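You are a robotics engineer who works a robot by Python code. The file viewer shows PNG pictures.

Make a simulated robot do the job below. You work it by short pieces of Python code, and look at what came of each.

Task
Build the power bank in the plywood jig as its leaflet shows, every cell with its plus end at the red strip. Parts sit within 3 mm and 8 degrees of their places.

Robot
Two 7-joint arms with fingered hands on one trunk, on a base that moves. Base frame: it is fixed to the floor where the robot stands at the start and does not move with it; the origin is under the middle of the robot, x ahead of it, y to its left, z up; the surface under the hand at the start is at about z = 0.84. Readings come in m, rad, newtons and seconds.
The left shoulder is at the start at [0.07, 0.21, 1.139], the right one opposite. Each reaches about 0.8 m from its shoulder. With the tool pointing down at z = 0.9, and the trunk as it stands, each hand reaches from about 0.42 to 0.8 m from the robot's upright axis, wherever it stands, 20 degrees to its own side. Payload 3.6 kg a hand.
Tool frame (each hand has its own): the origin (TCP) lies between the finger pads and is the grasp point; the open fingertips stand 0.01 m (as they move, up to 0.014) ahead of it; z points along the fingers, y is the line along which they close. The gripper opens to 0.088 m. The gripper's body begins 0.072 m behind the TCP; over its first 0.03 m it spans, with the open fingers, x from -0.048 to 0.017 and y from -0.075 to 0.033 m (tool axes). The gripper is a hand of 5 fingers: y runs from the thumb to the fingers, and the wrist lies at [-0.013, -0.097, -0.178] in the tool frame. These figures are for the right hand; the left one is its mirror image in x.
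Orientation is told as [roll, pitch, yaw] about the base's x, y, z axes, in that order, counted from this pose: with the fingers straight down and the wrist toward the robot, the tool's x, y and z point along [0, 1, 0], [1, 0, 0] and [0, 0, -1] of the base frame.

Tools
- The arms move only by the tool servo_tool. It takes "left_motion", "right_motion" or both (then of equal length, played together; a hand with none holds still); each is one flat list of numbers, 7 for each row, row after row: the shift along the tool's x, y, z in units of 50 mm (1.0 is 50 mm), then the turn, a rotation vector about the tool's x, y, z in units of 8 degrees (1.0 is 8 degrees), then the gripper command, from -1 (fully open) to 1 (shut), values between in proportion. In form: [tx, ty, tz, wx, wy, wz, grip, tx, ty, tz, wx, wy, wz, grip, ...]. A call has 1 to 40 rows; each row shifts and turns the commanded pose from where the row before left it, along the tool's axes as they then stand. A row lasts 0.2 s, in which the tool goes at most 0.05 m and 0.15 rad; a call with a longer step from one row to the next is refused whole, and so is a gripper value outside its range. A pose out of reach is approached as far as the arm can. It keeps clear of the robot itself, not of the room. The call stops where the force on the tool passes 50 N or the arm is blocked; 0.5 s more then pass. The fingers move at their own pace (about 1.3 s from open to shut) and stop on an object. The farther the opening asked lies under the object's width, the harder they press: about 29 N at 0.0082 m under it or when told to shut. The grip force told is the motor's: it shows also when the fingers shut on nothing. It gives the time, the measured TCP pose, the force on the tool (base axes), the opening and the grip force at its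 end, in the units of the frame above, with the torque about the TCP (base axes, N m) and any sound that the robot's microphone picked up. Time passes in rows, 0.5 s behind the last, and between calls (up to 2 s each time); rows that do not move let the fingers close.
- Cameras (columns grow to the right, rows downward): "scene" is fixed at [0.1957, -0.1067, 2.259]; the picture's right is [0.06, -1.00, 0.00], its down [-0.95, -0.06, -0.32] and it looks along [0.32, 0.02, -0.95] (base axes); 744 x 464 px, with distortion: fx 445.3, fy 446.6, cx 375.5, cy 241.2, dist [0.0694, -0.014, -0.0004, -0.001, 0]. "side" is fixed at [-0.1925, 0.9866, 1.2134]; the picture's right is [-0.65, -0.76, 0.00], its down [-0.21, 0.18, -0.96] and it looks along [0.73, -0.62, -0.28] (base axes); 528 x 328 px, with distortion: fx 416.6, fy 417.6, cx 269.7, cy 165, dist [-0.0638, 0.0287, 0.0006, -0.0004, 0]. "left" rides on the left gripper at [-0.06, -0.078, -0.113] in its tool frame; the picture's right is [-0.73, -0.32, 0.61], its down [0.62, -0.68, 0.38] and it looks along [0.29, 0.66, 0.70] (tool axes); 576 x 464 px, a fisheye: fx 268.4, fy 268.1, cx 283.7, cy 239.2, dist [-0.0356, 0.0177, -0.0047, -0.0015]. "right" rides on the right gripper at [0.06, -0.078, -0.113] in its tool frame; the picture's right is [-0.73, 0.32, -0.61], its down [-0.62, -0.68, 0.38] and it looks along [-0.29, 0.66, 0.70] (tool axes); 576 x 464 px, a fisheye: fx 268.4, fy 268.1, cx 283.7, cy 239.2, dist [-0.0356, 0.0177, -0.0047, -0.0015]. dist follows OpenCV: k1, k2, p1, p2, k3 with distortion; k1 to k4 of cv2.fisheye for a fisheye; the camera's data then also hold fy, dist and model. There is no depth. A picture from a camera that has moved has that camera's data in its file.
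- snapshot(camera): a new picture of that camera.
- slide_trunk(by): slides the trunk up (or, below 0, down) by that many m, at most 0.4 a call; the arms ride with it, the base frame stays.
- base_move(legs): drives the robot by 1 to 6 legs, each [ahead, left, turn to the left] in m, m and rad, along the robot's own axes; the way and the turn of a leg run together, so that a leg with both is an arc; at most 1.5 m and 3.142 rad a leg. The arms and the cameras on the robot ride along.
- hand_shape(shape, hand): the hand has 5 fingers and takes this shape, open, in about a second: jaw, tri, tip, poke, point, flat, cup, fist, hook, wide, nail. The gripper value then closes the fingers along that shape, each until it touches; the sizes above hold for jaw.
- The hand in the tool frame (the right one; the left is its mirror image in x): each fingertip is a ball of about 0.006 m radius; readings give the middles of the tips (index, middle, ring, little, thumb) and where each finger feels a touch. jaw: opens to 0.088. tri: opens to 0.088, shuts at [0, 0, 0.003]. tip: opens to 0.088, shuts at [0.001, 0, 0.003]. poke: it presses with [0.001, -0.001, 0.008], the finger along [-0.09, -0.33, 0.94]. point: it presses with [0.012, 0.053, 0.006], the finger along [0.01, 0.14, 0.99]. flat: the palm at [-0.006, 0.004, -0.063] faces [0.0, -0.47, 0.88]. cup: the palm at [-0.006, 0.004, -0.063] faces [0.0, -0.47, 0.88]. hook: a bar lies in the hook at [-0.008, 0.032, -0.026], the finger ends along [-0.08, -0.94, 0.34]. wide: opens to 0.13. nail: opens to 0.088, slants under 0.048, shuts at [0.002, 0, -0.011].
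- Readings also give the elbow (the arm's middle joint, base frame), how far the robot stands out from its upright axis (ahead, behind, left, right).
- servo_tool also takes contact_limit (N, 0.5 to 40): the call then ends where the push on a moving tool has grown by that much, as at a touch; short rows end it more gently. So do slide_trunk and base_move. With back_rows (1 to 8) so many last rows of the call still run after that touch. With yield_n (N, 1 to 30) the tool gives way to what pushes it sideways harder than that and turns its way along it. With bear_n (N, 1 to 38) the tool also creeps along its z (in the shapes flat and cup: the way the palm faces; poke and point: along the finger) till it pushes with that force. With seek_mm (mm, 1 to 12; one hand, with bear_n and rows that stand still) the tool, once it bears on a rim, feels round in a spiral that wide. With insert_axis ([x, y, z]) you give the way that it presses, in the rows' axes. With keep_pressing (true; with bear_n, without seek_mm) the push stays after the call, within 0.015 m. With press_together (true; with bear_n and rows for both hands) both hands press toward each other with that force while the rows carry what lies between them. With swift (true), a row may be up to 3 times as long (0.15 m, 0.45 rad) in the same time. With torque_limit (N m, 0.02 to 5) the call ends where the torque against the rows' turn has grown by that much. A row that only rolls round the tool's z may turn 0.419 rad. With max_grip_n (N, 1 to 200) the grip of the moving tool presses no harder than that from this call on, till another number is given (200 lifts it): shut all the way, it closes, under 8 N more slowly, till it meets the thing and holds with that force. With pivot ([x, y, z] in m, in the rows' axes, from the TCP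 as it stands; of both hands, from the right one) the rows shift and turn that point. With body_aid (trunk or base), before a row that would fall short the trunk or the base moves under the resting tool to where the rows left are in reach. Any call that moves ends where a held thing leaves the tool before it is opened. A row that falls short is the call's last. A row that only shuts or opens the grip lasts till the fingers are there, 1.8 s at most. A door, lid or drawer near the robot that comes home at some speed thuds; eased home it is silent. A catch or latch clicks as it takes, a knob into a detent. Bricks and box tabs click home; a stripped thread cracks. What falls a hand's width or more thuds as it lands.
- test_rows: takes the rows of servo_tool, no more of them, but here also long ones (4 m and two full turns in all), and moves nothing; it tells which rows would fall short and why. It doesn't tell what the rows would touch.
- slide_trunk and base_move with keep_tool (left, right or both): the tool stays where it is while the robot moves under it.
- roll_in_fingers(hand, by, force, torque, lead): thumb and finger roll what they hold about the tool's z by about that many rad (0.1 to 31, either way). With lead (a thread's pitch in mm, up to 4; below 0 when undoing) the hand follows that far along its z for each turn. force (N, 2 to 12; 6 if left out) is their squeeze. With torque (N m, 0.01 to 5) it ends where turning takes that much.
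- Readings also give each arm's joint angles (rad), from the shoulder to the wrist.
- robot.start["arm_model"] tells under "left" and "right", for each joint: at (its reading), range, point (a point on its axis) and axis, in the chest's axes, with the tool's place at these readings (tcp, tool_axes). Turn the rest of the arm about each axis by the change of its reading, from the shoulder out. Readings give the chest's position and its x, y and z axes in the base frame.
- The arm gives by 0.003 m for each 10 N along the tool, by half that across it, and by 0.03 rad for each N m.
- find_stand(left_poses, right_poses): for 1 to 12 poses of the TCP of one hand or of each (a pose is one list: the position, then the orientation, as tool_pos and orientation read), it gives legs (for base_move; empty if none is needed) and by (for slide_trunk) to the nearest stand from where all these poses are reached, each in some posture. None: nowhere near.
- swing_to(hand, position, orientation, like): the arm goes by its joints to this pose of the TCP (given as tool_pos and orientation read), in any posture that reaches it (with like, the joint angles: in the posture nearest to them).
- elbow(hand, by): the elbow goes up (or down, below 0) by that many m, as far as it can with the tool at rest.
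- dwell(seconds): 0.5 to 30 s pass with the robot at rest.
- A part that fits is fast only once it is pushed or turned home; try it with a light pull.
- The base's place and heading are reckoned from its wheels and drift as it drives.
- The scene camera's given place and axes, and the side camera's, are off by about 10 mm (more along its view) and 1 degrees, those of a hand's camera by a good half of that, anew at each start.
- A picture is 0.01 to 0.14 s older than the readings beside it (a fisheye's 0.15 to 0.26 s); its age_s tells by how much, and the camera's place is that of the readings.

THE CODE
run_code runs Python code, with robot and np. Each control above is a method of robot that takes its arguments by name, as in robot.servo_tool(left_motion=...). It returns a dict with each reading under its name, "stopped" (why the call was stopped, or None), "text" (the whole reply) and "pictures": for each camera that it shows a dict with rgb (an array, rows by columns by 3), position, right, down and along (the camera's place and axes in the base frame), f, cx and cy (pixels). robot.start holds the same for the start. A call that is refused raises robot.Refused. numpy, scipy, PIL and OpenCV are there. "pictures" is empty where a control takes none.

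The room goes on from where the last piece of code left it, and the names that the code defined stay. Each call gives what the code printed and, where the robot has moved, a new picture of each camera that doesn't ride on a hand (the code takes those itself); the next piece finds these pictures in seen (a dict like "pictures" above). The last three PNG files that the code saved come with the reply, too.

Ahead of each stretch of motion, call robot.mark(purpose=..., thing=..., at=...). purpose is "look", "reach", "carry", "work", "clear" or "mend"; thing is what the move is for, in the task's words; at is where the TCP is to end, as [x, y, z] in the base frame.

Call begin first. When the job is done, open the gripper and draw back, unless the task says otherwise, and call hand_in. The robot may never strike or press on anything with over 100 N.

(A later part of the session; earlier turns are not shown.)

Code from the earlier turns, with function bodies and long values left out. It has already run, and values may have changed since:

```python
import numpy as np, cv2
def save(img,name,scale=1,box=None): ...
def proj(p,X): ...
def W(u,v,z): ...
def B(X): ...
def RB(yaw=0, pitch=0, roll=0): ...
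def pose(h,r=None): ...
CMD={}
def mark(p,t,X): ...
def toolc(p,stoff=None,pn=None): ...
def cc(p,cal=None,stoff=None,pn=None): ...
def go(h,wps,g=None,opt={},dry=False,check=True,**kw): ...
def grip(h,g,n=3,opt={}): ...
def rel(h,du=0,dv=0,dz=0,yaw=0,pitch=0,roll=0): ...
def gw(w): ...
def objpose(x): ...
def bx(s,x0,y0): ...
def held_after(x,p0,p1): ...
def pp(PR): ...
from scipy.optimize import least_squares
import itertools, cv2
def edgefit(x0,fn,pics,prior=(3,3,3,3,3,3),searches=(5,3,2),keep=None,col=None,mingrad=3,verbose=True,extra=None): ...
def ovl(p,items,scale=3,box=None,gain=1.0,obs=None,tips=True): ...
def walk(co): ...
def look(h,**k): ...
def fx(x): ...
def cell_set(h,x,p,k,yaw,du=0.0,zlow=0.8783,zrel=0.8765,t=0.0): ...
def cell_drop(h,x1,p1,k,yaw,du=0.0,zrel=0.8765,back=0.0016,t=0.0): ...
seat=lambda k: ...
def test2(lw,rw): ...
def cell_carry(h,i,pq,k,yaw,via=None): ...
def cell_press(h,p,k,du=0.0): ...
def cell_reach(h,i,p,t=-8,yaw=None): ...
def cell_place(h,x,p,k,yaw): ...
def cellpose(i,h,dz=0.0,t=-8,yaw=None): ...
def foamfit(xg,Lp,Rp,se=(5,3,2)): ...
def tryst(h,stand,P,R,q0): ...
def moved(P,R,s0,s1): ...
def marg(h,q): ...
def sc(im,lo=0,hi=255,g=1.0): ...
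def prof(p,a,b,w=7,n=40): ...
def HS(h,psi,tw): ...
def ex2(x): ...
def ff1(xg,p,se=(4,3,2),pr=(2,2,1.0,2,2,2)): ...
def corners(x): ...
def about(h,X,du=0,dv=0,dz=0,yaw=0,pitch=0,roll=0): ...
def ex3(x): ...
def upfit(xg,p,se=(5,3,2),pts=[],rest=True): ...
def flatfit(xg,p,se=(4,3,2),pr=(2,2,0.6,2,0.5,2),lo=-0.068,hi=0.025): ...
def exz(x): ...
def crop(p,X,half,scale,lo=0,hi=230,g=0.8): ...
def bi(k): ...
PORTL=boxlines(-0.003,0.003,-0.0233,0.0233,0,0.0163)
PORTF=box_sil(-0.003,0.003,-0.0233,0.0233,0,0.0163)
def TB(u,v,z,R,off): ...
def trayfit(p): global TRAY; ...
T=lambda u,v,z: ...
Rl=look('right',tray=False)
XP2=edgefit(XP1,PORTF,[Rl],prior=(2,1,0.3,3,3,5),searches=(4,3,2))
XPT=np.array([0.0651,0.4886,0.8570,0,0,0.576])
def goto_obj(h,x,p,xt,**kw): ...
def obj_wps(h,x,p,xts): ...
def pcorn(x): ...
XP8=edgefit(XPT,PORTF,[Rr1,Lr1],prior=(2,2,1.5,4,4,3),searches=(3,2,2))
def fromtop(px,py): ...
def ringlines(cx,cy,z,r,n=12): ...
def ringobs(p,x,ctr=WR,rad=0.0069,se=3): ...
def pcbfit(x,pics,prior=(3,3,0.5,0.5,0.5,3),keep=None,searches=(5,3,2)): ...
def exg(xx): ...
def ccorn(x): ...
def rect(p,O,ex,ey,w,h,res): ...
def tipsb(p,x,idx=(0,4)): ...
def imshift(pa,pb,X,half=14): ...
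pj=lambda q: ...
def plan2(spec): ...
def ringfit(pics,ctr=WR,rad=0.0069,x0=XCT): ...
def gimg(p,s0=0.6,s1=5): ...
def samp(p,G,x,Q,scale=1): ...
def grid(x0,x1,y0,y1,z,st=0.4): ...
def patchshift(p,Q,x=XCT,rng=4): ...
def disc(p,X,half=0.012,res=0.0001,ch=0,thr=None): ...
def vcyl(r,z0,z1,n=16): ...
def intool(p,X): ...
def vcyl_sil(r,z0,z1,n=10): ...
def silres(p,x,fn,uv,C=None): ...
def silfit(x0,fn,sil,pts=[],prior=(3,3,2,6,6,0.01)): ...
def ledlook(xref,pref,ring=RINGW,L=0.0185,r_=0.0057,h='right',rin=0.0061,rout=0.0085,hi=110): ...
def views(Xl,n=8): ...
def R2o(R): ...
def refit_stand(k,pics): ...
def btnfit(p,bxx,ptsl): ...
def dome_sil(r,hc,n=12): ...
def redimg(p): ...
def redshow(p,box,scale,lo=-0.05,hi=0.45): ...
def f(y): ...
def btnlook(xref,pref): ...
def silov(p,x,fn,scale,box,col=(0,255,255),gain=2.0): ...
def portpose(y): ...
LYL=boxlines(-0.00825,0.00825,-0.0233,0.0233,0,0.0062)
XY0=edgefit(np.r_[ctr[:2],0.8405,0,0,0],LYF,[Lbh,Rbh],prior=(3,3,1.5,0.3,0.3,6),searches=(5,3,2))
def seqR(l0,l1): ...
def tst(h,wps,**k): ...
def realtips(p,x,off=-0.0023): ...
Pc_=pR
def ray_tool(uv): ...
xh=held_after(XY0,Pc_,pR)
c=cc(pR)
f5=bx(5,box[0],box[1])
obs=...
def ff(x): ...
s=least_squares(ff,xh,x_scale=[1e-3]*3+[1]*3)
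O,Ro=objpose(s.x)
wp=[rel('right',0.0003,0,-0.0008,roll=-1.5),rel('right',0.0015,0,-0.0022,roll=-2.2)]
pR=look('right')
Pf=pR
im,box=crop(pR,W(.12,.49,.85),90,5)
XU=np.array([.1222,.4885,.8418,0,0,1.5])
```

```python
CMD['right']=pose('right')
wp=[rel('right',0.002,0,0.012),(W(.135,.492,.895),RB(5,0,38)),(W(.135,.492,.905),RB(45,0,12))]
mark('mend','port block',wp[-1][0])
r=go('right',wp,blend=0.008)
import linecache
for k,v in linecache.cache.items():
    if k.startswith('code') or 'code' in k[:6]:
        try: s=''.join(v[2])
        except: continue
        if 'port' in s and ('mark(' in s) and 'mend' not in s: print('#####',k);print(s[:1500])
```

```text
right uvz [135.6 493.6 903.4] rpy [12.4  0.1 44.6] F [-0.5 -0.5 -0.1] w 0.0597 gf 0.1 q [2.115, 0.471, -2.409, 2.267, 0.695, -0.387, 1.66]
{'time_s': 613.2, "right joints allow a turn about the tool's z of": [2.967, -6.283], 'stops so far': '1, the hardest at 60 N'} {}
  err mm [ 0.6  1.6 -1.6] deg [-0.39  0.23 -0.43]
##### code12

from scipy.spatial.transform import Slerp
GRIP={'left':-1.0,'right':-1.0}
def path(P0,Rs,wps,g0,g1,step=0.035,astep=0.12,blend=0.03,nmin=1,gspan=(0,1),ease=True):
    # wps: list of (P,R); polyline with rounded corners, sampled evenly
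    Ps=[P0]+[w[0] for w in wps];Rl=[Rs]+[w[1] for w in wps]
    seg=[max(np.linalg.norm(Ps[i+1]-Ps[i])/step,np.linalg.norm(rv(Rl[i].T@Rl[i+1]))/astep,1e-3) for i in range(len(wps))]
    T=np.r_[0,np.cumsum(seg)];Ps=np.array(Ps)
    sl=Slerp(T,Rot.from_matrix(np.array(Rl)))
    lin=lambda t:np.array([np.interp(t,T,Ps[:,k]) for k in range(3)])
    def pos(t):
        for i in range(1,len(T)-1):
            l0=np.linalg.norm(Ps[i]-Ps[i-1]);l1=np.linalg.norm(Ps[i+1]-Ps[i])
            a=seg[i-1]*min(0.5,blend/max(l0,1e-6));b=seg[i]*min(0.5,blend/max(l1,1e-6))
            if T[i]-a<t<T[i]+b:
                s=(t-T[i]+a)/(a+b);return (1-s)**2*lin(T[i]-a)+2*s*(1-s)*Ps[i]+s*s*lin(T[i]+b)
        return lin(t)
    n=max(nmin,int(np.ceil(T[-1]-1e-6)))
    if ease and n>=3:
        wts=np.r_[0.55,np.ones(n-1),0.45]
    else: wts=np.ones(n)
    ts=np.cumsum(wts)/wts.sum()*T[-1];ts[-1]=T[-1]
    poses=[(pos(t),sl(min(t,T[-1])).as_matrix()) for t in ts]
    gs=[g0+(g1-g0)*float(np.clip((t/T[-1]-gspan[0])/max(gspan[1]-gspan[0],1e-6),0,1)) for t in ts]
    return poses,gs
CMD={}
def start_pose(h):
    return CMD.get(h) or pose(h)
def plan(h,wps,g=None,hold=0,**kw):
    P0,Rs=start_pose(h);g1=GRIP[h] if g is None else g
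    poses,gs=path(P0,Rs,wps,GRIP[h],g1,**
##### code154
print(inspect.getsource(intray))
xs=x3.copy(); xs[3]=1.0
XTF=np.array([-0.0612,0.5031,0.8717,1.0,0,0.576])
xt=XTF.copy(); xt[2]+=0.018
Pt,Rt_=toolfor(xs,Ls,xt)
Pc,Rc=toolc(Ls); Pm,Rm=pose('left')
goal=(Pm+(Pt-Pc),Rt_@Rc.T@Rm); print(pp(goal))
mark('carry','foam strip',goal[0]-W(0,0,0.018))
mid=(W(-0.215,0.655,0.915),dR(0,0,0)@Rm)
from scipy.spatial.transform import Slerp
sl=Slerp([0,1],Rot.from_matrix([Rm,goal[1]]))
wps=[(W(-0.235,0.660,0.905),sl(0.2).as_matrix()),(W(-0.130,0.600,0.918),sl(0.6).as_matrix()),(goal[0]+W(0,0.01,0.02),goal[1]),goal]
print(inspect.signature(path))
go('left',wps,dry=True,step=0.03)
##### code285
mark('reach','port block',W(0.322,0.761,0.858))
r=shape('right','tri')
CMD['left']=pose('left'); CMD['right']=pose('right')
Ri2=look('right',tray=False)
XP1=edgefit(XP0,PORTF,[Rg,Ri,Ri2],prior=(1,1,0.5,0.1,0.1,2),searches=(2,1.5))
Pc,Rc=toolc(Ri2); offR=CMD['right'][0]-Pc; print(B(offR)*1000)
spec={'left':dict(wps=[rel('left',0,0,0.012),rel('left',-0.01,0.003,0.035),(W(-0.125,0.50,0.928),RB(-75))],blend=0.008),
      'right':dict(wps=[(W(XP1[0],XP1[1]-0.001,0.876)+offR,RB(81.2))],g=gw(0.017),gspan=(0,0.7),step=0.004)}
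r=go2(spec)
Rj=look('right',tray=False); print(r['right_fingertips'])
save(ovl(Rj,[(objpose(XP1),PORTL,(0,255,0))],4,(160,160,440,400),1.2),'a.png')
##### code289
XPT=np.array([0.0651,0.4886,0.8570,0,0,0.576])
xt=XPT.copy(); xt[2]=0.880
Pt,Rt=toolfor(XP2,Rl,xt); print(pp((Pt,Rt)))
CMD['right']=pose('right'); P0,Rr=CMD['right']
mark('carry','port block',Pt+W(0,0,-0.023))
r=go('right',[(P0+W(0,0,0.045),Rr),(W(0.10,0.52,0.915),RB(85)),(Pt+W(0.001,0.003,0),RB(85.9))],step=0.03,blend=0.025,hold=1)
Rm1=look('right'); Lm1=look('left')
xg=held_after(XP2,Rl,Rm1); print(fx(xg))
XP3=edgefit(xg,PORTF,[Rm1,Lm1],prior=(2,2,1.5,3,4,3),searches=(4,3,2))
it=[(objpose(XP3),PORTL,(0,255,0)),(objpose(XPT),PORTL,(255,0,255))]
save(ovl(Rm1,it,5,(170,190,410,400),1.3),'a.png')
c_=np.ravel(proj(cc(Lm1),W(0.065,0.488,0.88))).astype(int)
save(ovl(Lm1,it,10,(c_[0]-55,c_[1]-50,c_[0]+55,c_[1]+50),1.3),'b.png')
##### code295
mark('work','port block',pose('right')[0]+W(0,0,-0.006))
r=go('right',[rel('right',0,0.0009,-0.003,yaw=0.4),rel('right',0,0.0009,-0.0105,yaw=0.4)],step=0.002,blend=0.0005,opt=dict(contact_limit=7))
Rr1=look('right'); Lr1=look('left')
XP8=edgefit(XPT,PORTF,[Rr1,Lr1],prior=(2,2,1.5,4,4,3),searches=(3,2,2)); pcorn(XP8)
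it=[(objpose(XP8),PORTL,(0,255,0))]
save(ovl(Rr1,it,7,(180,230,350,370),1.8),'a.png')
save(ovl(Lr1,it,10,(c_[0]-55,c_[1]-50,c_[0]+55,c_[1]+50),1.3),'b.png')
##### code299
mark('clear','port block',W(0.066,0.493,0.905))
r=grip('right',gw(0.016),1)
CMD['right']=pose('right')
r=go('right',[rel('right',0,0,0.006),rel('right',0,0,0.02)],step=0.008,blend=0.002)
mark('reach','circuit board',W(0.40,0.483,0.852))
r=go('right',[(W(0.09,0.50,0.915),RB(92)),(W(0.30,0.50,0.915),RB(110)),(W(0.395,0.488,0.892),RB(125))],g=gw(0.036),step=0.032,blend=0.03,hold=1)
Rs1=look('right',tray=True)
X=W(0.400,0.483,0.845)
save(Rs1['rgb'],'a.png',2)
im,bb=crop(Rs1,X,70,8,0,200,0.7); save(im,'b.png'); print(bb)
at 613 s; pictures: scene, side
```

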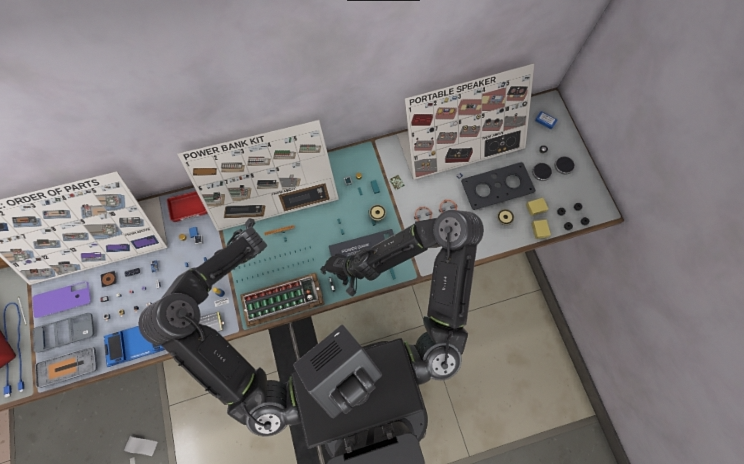

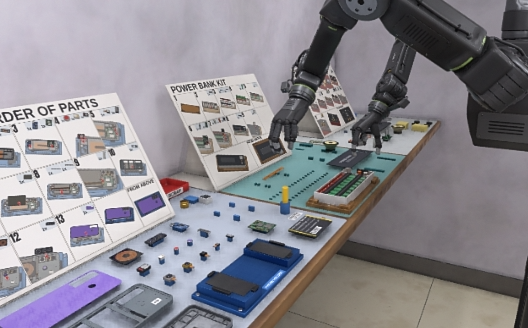

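```python
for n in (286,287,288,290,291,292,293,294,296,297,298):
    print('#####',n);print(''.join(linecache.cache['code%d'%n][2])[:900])
pR=look('right');Pg=pR
XU=edgefit(np.array([.1224,.4892,.8416,0,0,1.5]),PORTF,[Pf,Pg],prior=(2,2,0.5,0.1,0.1,3),searches=(3,2,1.5))
im,box=crop(pR,W(.12,.49,.85),70,6);save(ovl(pR,[(objpose(XU),PORTL,(0,255,255))],6,box,1.3),'a.png',1)
print('orig grip',[np.round(t,1) for t in tipsb(Rl,XP2,(0,1,4))],pp(toolc(Rl)),XP2)
```

```text
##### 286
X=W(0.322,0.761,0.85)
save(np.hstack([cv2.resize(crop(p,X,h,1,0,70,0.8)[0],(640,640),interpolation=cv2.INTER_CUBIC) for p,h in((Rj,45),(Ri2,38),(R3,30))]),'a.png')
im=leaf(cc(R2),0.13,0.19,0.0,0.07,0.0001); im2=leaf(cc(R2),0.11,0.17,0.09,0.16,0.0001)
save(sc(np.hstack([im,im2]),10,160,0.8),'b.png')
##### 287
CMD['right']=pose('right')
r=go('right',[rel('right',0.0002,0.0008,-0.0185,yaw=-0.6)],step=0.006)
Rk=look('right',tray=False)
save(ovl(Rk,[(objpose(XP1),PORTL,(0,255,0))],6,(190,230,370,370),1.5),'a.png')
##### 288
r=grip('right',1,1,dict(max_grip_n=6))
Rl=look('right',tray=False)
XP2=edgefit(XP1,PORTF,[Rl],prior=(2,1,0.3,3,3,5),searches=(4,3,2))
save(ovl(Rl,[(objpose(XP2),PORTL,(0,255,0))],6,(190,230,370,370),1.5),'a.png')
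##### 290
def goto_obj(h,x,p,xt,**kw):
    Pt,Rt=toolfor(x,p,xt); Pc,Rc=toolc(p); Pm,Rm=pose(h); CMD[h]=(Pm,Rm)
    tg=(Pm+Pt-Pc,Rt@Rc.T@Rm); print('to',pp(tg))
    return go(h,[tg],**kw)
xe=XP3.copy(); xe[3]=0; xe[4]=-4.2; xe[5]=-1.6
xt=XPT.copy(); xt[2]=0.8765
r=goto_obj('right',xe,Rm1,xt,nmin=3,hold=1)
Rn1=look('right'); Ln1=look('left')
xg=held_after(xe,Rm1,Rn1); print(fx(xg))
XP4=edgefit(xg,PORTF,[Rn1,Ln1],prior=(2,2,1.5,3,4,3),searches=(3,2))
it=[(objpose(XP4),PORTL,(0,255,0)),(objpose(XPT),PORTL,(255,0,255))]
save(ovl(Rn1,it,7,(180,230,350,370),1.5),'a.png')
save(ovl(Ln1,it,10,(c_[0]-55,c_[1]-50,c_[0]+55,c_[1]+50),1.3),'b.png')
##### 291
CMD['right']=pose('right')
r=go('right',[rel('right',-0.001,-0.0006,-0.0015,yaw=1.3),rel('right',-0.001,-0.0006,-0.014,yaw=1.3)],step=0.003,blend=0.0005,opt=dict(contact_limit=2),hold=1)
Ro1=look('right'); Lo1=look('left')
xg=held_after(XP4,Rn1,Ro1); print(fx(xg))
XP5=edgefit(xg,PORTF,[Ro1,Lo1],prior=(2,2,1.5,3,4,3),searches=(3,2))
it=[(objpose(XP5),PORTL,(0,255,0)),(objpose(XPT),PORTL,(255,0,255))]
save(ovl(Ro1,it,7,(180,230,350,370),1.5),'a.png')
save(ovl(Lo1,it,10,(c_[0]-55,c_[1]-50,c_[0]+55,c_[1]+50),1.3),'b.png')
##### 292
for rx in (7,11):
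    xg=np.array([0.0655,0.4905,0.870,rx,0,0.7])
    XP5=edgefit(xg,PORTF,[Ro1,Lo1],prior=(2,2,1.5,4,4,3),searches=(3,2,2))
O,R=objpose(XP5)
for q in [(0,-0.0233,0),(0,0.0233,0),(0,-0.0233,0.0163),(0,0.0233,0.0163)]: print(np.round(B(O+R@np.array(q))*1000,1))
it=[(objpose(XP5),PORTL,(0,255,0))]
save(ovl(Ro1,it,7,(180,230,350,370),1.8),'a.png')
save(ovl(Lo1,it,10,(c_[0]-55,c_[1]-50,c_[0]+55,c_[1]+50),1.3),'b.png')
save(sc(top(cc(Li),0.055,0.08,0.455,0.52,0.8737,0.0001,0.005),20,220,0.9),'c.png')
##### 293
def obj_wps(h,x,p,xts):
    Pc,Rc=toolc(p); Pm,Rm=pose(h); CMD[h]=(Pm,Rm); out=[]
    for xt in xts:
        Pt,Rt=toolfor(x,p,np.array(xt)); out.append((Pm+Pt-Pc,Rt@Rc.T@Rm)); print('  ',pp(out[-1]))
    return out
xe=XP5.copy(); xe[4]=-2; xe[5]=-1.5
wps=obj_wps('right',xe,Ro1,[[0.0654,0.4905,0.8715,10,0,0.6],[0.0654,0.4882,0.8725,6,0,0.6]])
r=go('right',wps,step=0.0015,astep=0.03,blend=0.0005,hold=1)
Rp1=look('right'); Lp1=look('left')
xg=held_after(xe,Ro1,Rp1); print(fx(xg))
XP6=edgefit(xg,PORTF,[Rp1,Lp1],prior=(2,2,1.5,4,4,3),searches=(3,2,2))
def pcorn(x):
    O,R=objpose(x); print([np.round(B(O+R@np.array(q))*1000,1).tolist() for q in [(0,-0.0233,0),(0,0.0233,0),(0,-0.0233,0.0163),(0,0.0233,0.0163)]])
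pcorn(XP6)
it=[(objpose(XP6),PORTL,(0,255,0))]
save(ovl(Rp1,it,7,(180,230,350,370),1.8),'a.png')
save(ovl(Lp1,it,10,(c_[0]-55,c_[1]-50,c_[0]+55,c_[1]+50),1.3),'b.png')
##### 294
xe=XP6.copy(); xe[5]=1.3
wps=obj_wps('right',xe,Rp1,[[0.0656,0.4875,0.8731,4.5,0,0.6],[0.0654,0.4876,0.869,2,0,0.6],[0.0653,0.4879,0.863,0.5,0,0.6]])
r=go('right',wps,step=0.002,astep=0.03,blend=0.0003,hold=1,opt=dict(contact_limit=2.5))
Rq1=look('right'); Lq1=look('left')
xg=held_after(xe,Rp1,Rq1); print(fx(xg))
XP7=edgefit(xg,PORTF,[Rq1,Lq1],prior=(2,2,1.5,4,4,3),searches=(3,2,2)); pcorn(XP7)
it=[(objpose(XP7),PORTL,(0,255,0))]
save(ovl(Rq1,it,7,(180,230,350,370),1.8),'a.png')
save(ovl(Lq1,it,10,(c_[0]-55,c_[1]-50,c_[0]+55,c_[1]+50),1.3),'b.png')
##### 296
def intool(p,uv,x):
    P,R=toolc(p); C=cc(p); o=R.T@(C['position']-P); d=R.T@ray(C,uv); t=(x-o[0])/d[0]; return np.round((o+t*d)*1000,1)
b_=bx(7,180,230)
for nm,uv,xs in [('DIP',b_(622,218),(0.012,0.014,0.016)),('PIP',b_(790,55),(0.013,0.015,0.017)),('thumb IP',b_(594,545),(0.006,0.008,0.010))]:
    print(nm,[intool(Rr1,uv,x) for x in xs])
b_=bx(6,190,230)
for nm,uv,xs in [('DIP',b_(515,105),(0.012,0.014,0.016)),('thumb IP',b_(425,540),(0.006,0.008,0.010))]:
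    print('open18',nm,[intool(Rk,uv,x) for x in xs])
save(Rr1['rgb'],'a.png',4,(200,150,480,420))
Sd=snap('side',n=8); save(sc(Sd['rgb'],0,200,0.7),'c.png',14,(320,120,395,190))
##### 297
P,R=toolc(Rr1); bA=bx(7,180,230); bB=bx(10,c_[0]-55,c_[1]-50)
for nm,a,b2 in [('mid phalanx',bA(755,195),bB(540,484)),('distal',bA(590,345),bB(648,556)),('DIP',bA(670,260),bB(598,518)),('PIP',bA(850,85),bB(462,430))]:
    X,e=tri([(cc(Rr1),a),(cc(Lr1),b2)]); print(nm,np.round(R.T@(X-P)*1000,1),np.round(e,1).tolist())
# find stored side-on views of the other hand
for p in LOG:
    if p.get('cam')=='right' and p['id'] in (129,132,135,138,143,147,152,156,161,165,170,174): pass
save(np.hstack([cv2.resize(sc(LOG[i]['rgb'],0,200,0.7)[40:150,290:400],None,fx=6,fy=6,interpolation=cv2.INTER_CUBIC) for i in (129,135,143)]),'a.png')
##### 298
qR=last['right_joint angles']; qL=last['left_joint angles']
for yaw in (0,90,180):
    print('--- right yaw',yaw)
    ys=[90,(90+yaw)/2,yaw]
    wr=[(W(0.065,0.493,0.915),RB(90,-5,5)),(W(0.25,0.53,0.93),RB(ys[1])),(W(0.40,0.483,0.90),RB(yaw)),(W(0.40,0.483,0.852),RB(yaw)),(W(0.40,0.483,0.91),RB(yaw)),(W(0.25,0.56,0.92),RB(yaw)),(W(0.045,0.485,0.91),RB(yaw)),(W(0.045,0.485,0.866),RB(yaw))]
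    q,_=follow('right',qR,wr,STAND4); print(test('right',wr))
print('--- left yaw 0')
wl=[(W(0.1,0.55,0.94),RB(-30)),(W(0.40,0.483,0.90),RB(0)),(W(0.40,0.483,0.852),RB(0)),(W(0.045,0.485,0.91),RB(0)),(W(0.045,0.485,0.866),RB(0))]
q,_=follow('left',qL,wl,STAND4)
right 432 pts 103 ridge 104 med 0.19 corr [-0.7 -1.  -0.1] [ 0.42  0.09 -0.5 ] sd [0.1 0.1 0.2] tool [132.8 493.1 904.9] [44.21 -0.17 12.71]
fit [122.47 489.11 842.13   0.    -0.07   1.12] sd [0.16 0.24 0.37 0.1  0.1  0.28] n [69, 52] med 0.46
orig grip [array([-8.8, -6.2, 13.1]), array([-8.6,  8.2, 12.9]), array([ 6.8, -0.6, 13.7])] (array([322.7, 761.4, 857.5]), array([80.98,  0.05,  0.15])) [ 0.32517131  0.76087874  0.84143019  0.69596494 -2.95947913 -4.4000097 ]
at 613 s; pictures: a.png
```

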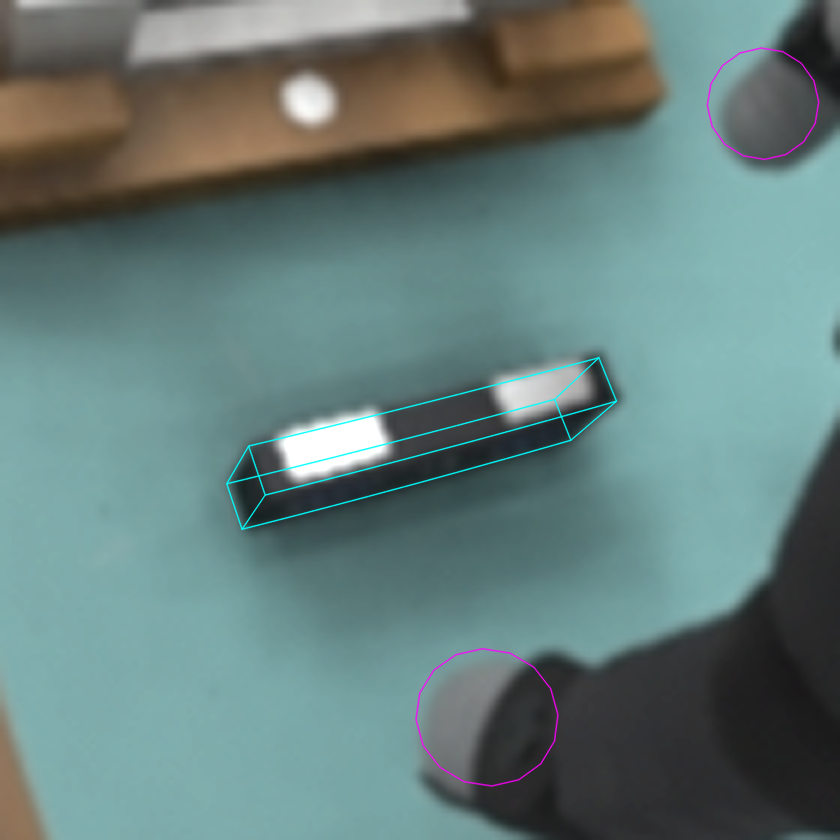

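```python
print(XP8)
Pm,Rm=pose('right');Pc,Rc=toolc(pR);offR=Pm-Pc;print(B(offR)*1000)
tg=(W(XU[0],XU[1]+0.0047,0.873)+W(0.0018,0.0003,0),RB(86.5))
mark('mend','port block',tg[0]-W(0,0,0.015))
r=go('right',[(tg[0]+W(0.002,0,0.015),RB(82)),tg],g=gw(0.018),gspan=(0,0.8),blend=0.008,hold=1)
pR=look('right');Ph=pR
XU=edgefit(XU,PORTF,[Pf,Pg,Ph],prior=(2,2,0.5,0.1,0.1,3),searches=(2,1.5))
im,box=crop(pR,W(.12,.49,.86),75,6);save(ovl(pR,[(objpose(XU),PORTL,(0,255,255))],6,box,1.3),'a.png',1)
print(pR['tips'][[0,4]],realtips(pR,XU))
```

```text
[ 0.06560455  0.48826407  0.85807968 -0.38638357 -2.96523587  1.73073004]
[ 2.82446585  0.48370306 -1.47178242]
right uvz [124.5 495.8 872.2] rpy [ 0.1  0.  86.3] F [ 0.2 -0.7  0. ] w 0.0185 gf 0.0 q [2.135, 0.239, -2.557, 2.07, 0.476, 0.058, 1.274]
{'time_s': 615.5, "right joints allow a turn about the tool's z of": [2.967, 0.0], 'stops so far': '1, the hardest at 60 N'} {}
  err mm [ 0.2  1.7 -0.8] deg [-0.11  0.01 -0.16]
right 433 pts 1 ridge 74 med 0.14 corr [-0.6 -1.9 -0.3] [-0.04 -0.13 -0.13] sd [0.3 0.3 0.3] tool [122.8 493.3 872.3] [86.29 -0.    0.04]
fit [122.67 488.97 842.54   0.    -0.16   1.28] sd [0.15 0.19 0.33 0.1  0.1  0.23] n [70, 52, 58] med 0.41
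[[ 0.0002  0.0145  0.003 ]
 [-0.0003 -0.0163  0.0033]] [array([-14. ,   7.7,  26.8]), array([16.8,  5.5, 26.4])]
at 616 s; pictures: scene, side, a.png
```

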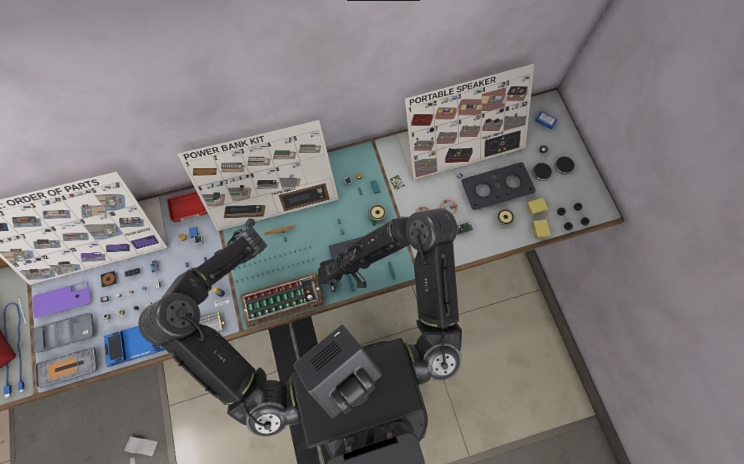

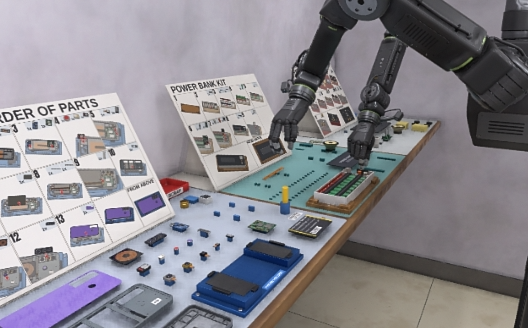

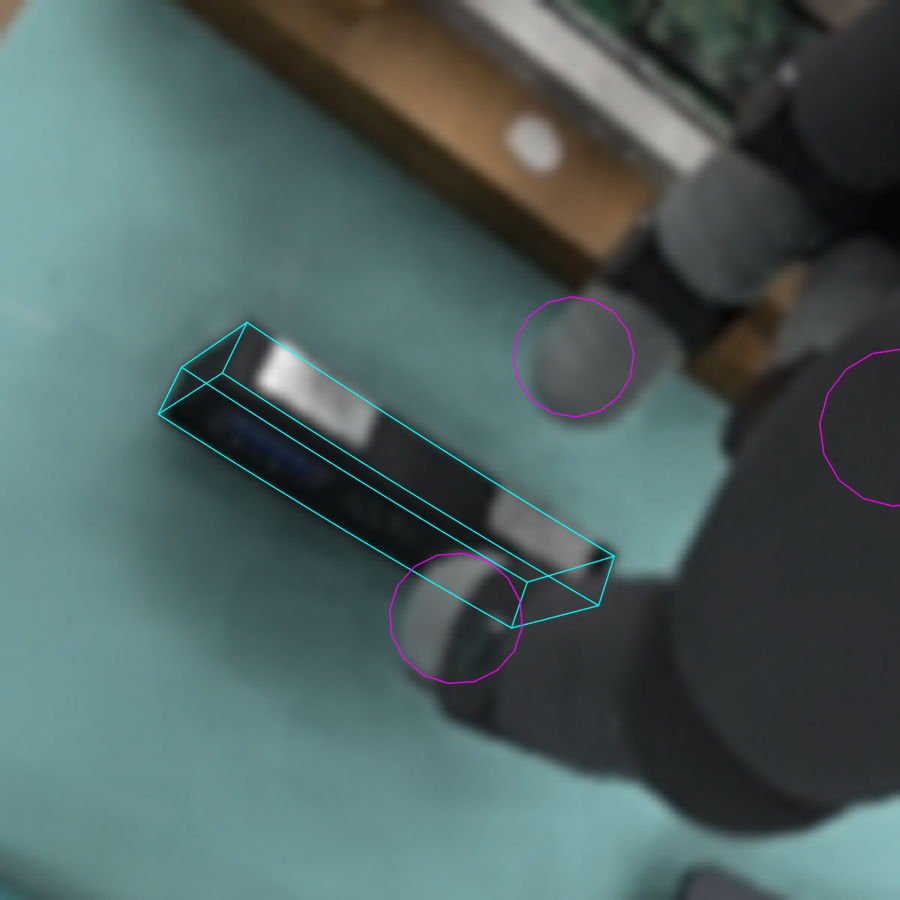

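```python
CMD['right']=pose('right')
tg=rel('right',-0.0011,0.0002,-0.0142,yaw=2.3)
mark('mend','port block',tg[0])
r=go('right',[tg],step=0.005,g=gw(0.015),hold=1)
pR=look('right');print(realtips(pR,XU))
im,box=crop(pR,W(.12,.49,.855),75,6);save(ovl(pR,[(objpose(XU),PORTL,(0,255,255))],6,box,1.5),'a.png',1)
```

```text
right uvz [123.  495.  858.3] rpy [ 0.3 -0.1 88.5] F [ 0.7 -0.4  0.7] w 0.0138 gf 0.0 q [2.089, 0.229, -2.56, 2.037, 0.454, 0.077, 1.248]
{'time_s': 616.8, "right joints allow a turn about the tool's z of": [2.967, 0.0], 'stops so far': '1, the hardest at 60 N'} {}
  err mm [-0.4 -1.   0.3] deg [-0.17  0.06 -0.12]
no matches
right 434 pts 0 ridge 68 med 0.15 corr [-1.5 -3.1 -1.3] [-0.07 -0.13 -0.13] sd [0.4 0.8 0.6] tool [122.  492.9 858.4] [88.51  0.03  0.25]
[array([-12.9,   5.4,  11.2]), array([15.1,  5.4, 12.1])]
at 617 s; pictures: scene, side, a.png
```

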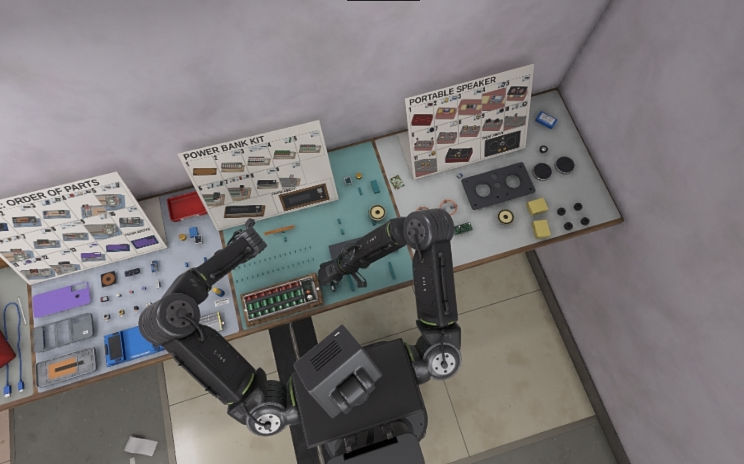

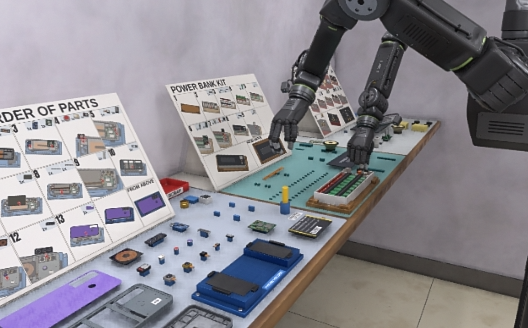

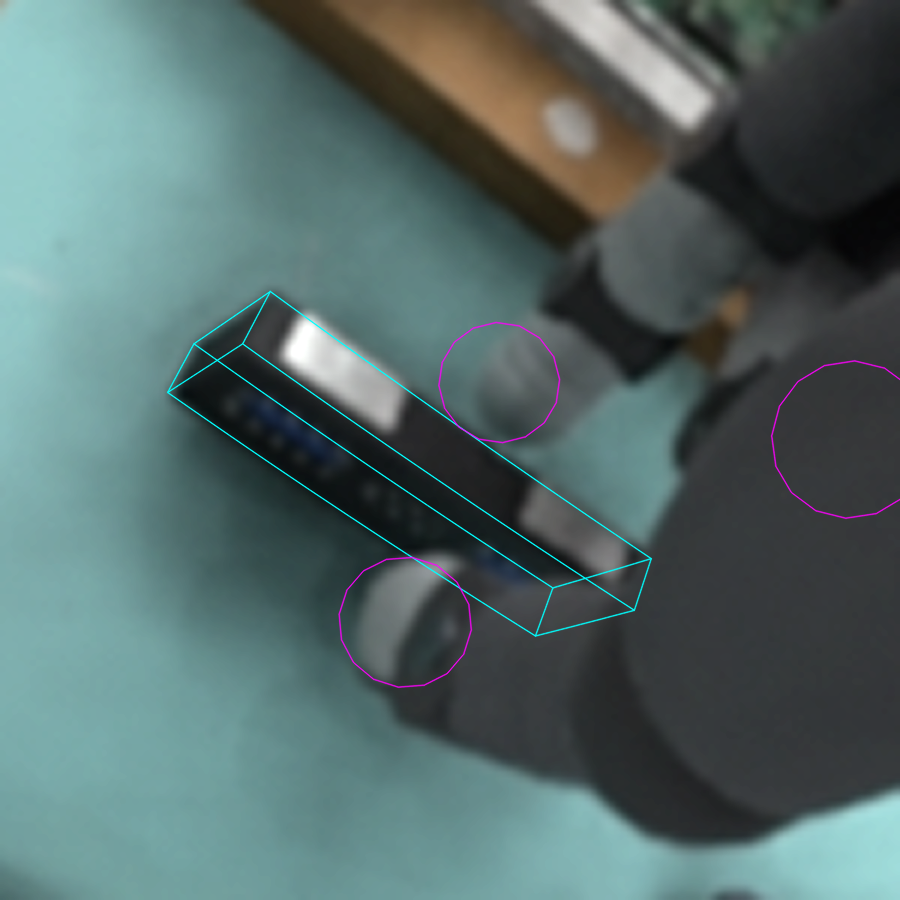

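```python
CMD['right']=pose('right')
r=go('right',[rel('right',-0.0009,0.0008,0.0007)],g=gw(0.009),nmin=2,opt=dict(max_grip_n=5))
r=grip('right',1.0,2,dict(max_grip_n=5))
pR=look('right');Pi=pR
XG=edgefit(XU,PORTF,[Pi],prior=(2,1,0.3,3,3,5),searches=(4,3,2));print(realtips(pR,XG))
im,box=crop(pR,W(.12,.49,.855),75,6);save(ovl(pR,[(objpose(XG),PORTL,(0,255,255))],6,box,1.5),'a.png',1)
```

```text
right uvz [122.9 496.6 858. ] rpy [ 0.3 -0.1 88.5] F [ 0.3 -0.3  0.3] w 0.0089 gf 4.2 q [2.091, 0.225, -2.562, 2.03, 0.456, 0.084, 1.251]
{'time_s': 617.9, "right joints allow a turn about the tool's z of": [2.967, 0.0], 'stops so far': '1, the hardest at 60 N'} {'right_touch': [[0.0003, 0.0037, 0.0033], None, None, None, [0.0009, -0.0033, 0.0021]]}
  err mm [ 0.8  0.8 -1. ] deg [0. 0. 0.]
right uvz [122.9 496.6 858. ] rpy [ 0.3 -0.1 88.5] F [0.1 0.2 0. ] w 0.0089 gf 4.8 q [2.091, 0.225, -2.562, 2.03, 0.456, 0.084, 1.25]
{'time_s': 618.7, "right joints allow a turn about the tool's z of": [2.967, 0.0], 'stops so far': '1, the hardest at 60 N'} {'left_mean force': [0.11, -0.07, 0.07], 'right_mean force': [-0.13, 0.36, 0.19], 'right_touch': [[0.0008, 0.0033, 0.0019], None, None, None, [0.0015, -0.0046, 0.0015]]}
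  tips [[0.0016, 0.0063, 0.003], [-0.0071, -0.0021, -0.0478], [-0.0208, -0.0052, -0.0529], [-0.0311, -0.0044, -0.0581], [-0.0007, -0.0082, 0.0025]]
no matches
right 435 pts 0 ridge 72 med 0.18 corr [-1.  -2.7 -1. ] [-0.07 -0.09 -0.1 ] sd [0.4 0.8 0.6] tool [121.4 494.5 859. ] [88.53  0.05  0.31]
fit [124.3  489.67 842.57  -0.23  -5.72   3.19] sd [0.21 0.31 0.29 1.51 0.89 1.03] n [57] med 0.22
[array([-7.4,  6.2, 14.2]), array([ 7.2,  7.3, 13.3])]
at 619 s; pictures: scene, side, a.png
```

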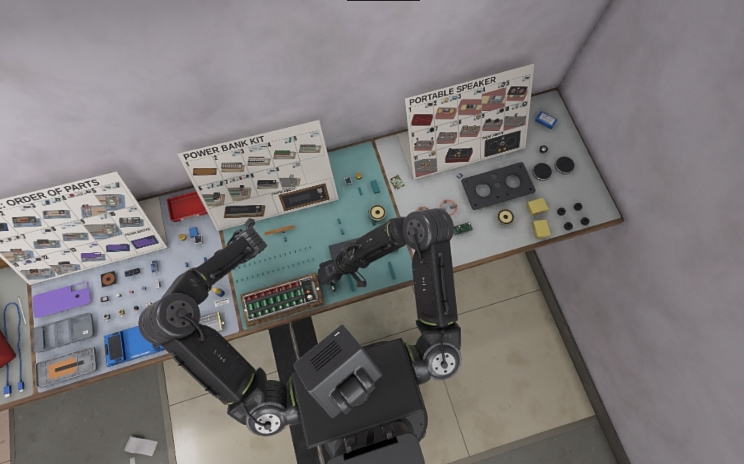

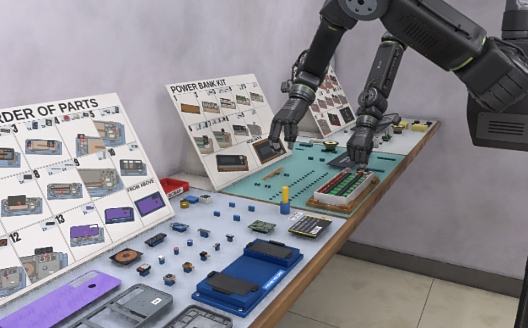

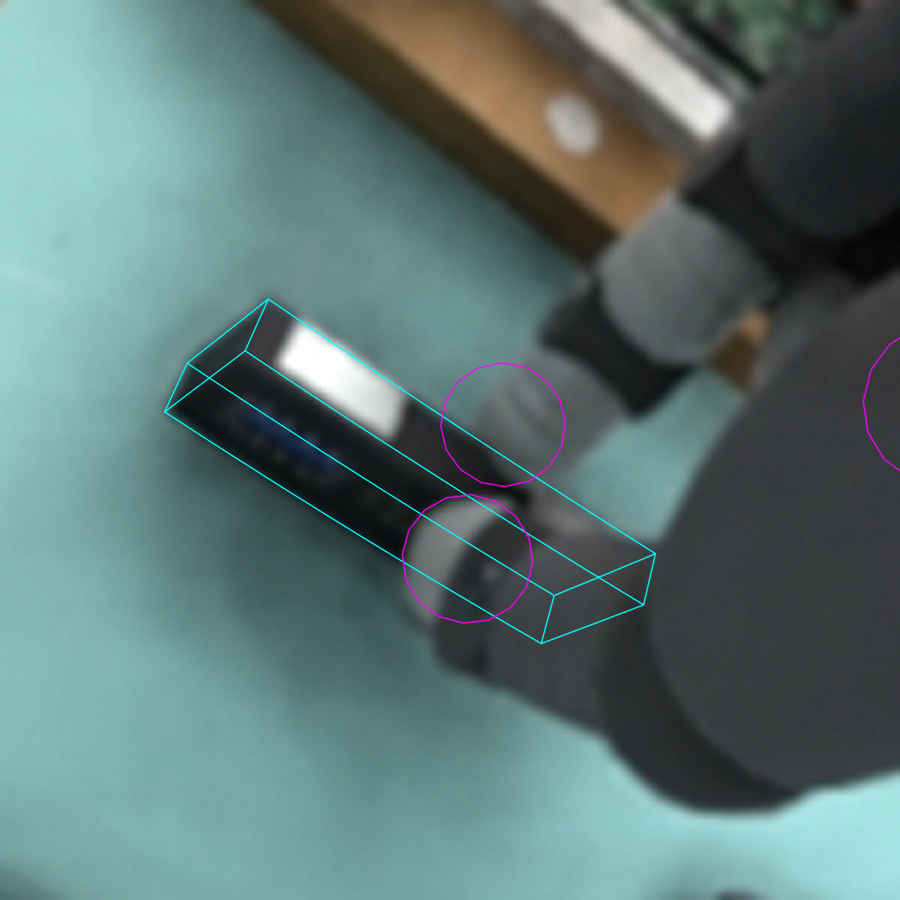

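```python
xe=XG.copy();xe[4]=-4.8;xe[5]=2.6
wps=obj_wps('right',xe,Pi,[[.1235,.4897,.862,0,-4,2.4],[.105,.4890,.886,0,-1.5,1.4],[.0655,.4886,.8835,0,0,0.6],[.0653,.4886,.8775,0,0,0.6]])
mark('carry','port block',wps[-1][0]-W(0,0,0.02))
r=go('right',wps,step=0.02,blend=0.01,hold=1)
pR=look('right');Pj=pR
xg=held_after(xe,Pi,Pj);print(fx(xg))
XH=edgefit(xg,PORTF,[Pj],prior=(1,1,1,4,3,3),searches=(4,3,2));pcorn(XH)
im,box=crop(pR,W(.065,.485,.875),75,6);save(ovl(pR,[(objpose(XH),PORTL,(0,255,255)),(objpose(XPT),PORTL,(255,255,0))],6,box,1.3,tips=False),'a.png',1);save(im,'b.png',1)
```

```text
(array([122.3, 496.6, 877.5]), array([88.34, -0.87,  0.12]))
   (array([104.6, 496. , 901.6]), array([87.33, -3.36,  0.3 ]))
   (array([ 65.6, 495.6, 899.1]), array([86.52, -4.86,  0.4 ]))
   (array([ 65.4, 495.6, 893.1]), array([86.52, -4.86,  0.4 ]))
right uvz [ 63.8 496.1 894.8] rpy [ 0.3 -4.8 87. ] F [ 0.1 -0.3 -1. ] w 0.0089 gf 5.0 q [2.11, 0.169, -2.431, 2.009, 0.531, 0.047, 1.311]
{'time_s': 620.4, "right joints allow a turn about the tool's z of": [2.967, -2.269], 'stops so far': '1, the hardest at 60 N'} {'right_touch': [[0.001, 0.003, 0.0015], None, None, None, [0.0012, -0.0043, 0.002]]}
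  err mm [-1.6  0.5  1.7] deg [ 0.11 -0.11  0.44]
right 436 pts 1 ridge 78 med 0.16 corr [-0.6 -2.5 -0.8] [-0.12 -0.13 -0.18] sd [0.2 0.4 0.6] tool [ 62.8 492.6 895.1] [86.79 -4.61  0.33]
[ 64.2 487.7 878.5   0.1  -0.2   0.9]
fit [ 67.01 487.21 878.69  -0.29 -11.88   1.24] sd [0.43 0.39 0.7  1.55 1.6  1.34] n [58] med 0.51
[[67.5, 463.9, 878.8], [66.5, 510.5, 878.6], [64.1, 463.9, 894.8], [63.2, 510.5, 894.5]]
at 620 s; pictures: scene, side, a.png, b.png
```

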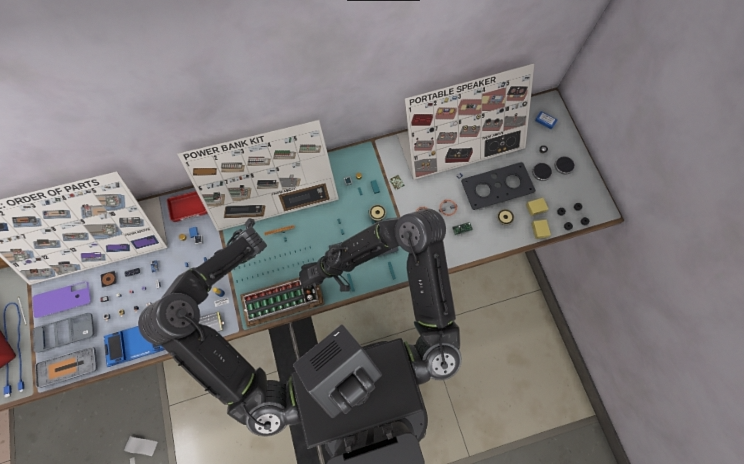

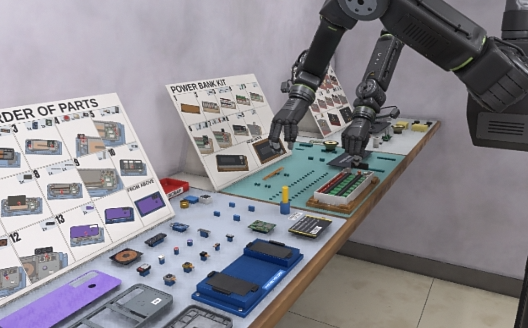

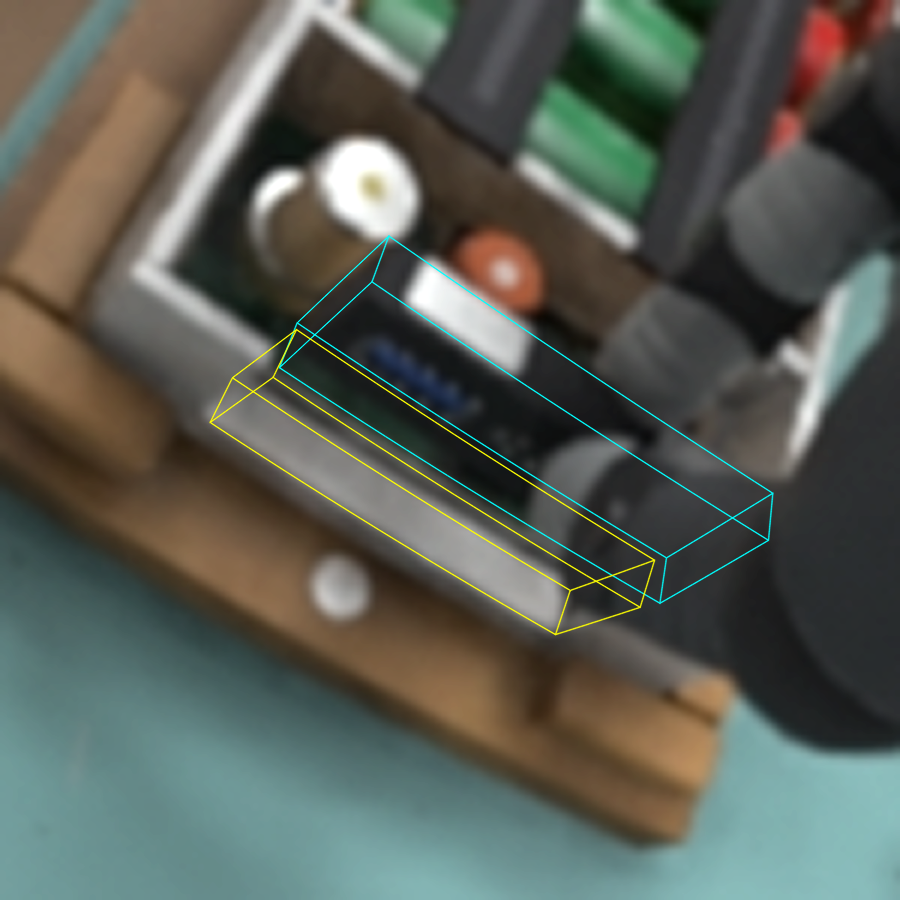

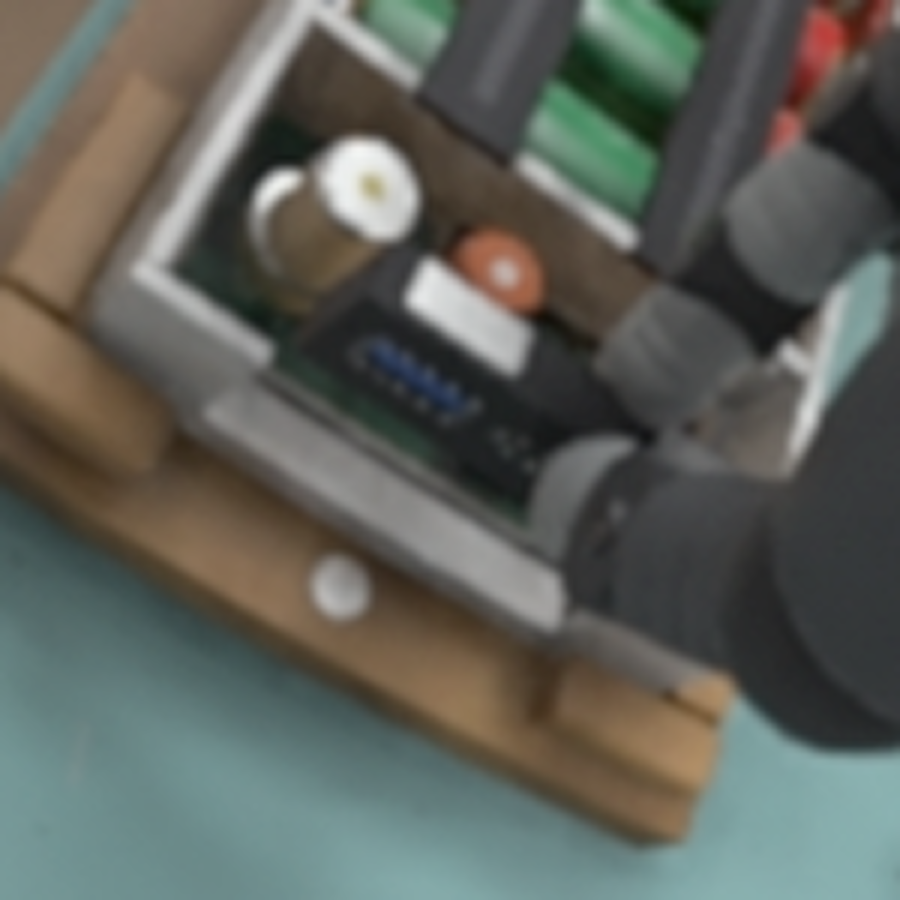

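```python
box=(190,240,310,340)
def sub(p,g=0.6,hi=200): return cv2.resize(sc(p['rgb'],0,hi,g)[box[1]:box[3],box[0]:box[2]],None,fx=7,fy=7,interpolation=cv2.INTER_CUBIC)
A=ovl(Pi,[(objpose(XG),PORTL,(0,255,255))],7,box,2.0,tips=False)
xg0=held_after(XG,Pi,Pj);print(fx(xg0))
Bq=ovl(Pj,[(objpose(xg0),PORTL,(0,255,255)),(objpose(XPT),PORTL,(255,255,0))],7,box,2.0,tips=False)
save(np.hstack([A,Bq]),'a.png',1)
def cent(p,bx_,kind):
    im=p['f32'][bx_[1]:bx_[3],bx_[0]:bx_[2]]
    w=np.clip(im[...,2]-0.5*(im[...,0]+im[...,1])-8,0,None) if kind=='b' else np.clip(im.mean(2)-0.5*im.mean(2).max(),0,25)
    yy,xx=np.mgrid[bx_[1]:bx_[3],bx_[0]:bx_[2]];return np.round([(w*xx).sum()/w.sum(),(w*yy).sum()/w.sum()],2)
print(np.ravel(proj(cc(Pi),objpose(XG)[0])))
```

```text
[ 64.2 487.7 878.5   0.1  -1.1   1.4]
[244.113161   297.75106651]
at 620 s; pictures: a.png
```

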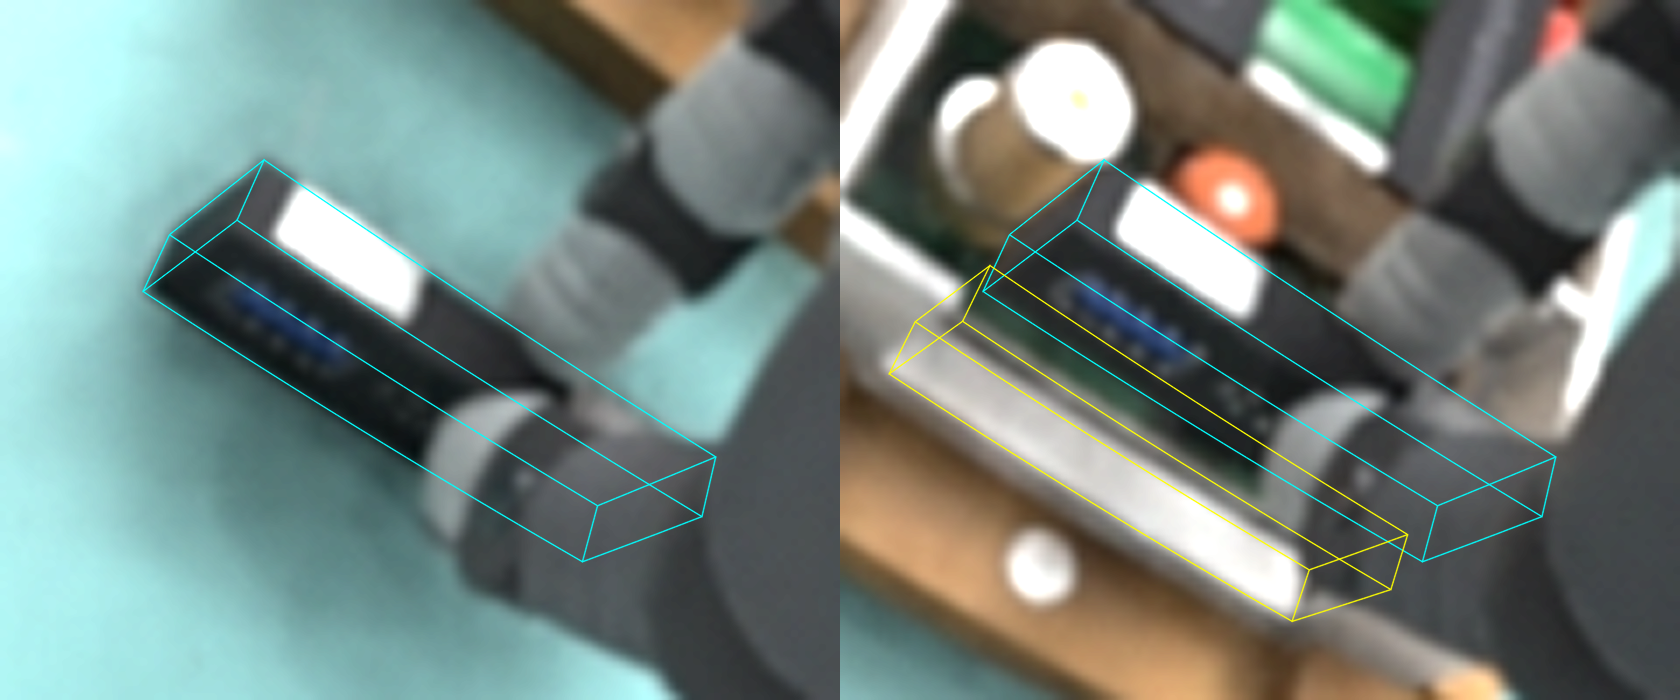

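```python
xe=xg0.copy();xe[4]=-0.5;xe[5]=1.0
wps=obj_wps('right',xe,Pj,[[.0652,.4884,.8762,0,0,0.6],[.0652,.4884,.8715,0,0,0.6]])
mark('carry','port block',wps[-1][0]-W(0,0,0.0145))
r=go('right',wps,step=0.002,blend=0.0005,hold=1,opt=dict(contact_limit=1.5))
pR=look('right');Pk=pR
xg=held_after(XG,Pi,Pk);print(fx(xg))
A=ovl(Pk,[(objpose(xg),PORTL,(0,255,255)),(objpose(XPT),PORTL,(255,255,0))],7,box,2.0,tips=False)
save(np.hstack([A,sub(Pk)]),'a.png',1)
```

```text
(array([ 65. , 496.8, 892.5]), array([86.56, -5.24,  0.46]))
   (array([ 65. , 496.8, 887.8]), array([86.56, -5.24,  0.46]))
STOPPED stopped in row 5 (right hand): the force on the tool changed by as much as was asked; the commanded pose now lies on the row's line, as far along as the tool got
right uvz [ 64.9 495.7 890.4] rpy [ 0.2 -5.3 86.3] F [ 0.1 -1.   0.1] w 0.0091 gf 4.9 q [2.084, 0.19, -2.424, 2.011, 0.522, 0.028, 1.299]
{'time_s': 622.0, "right joints allow a turn about the tool's z of": [2.967, -2.269], 'stops so far': '1, the hardest at 60 N', 'stopped in row 5 (right hand)': "the force on the tool changed by as much as was asked; the commanded pose now lies on the row's line, as far along as the tool got"} {'right_touch': [[0.0007, 0.0046, 0.0016], None, None, None, [0.0011, -0.0031, 0.0022]]}
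  err mm [-0.  -1.2  2.6] deg [ 0.23  0.01 -0.24]
right 437 pts 2 ridge 80 med 0.17 corr [-0.3 -2.5 -1. ] [ 0.01 -0.12 -0.22] sd [0.2 0.4 0.6] tool [ 63.7 493.1 890.1] [86.31 -5.2   0.21]
[ 64.9 488.3 873.5   0.3  -0.5   0.9]
at 622 s; pictures: scene, side, a.png
```

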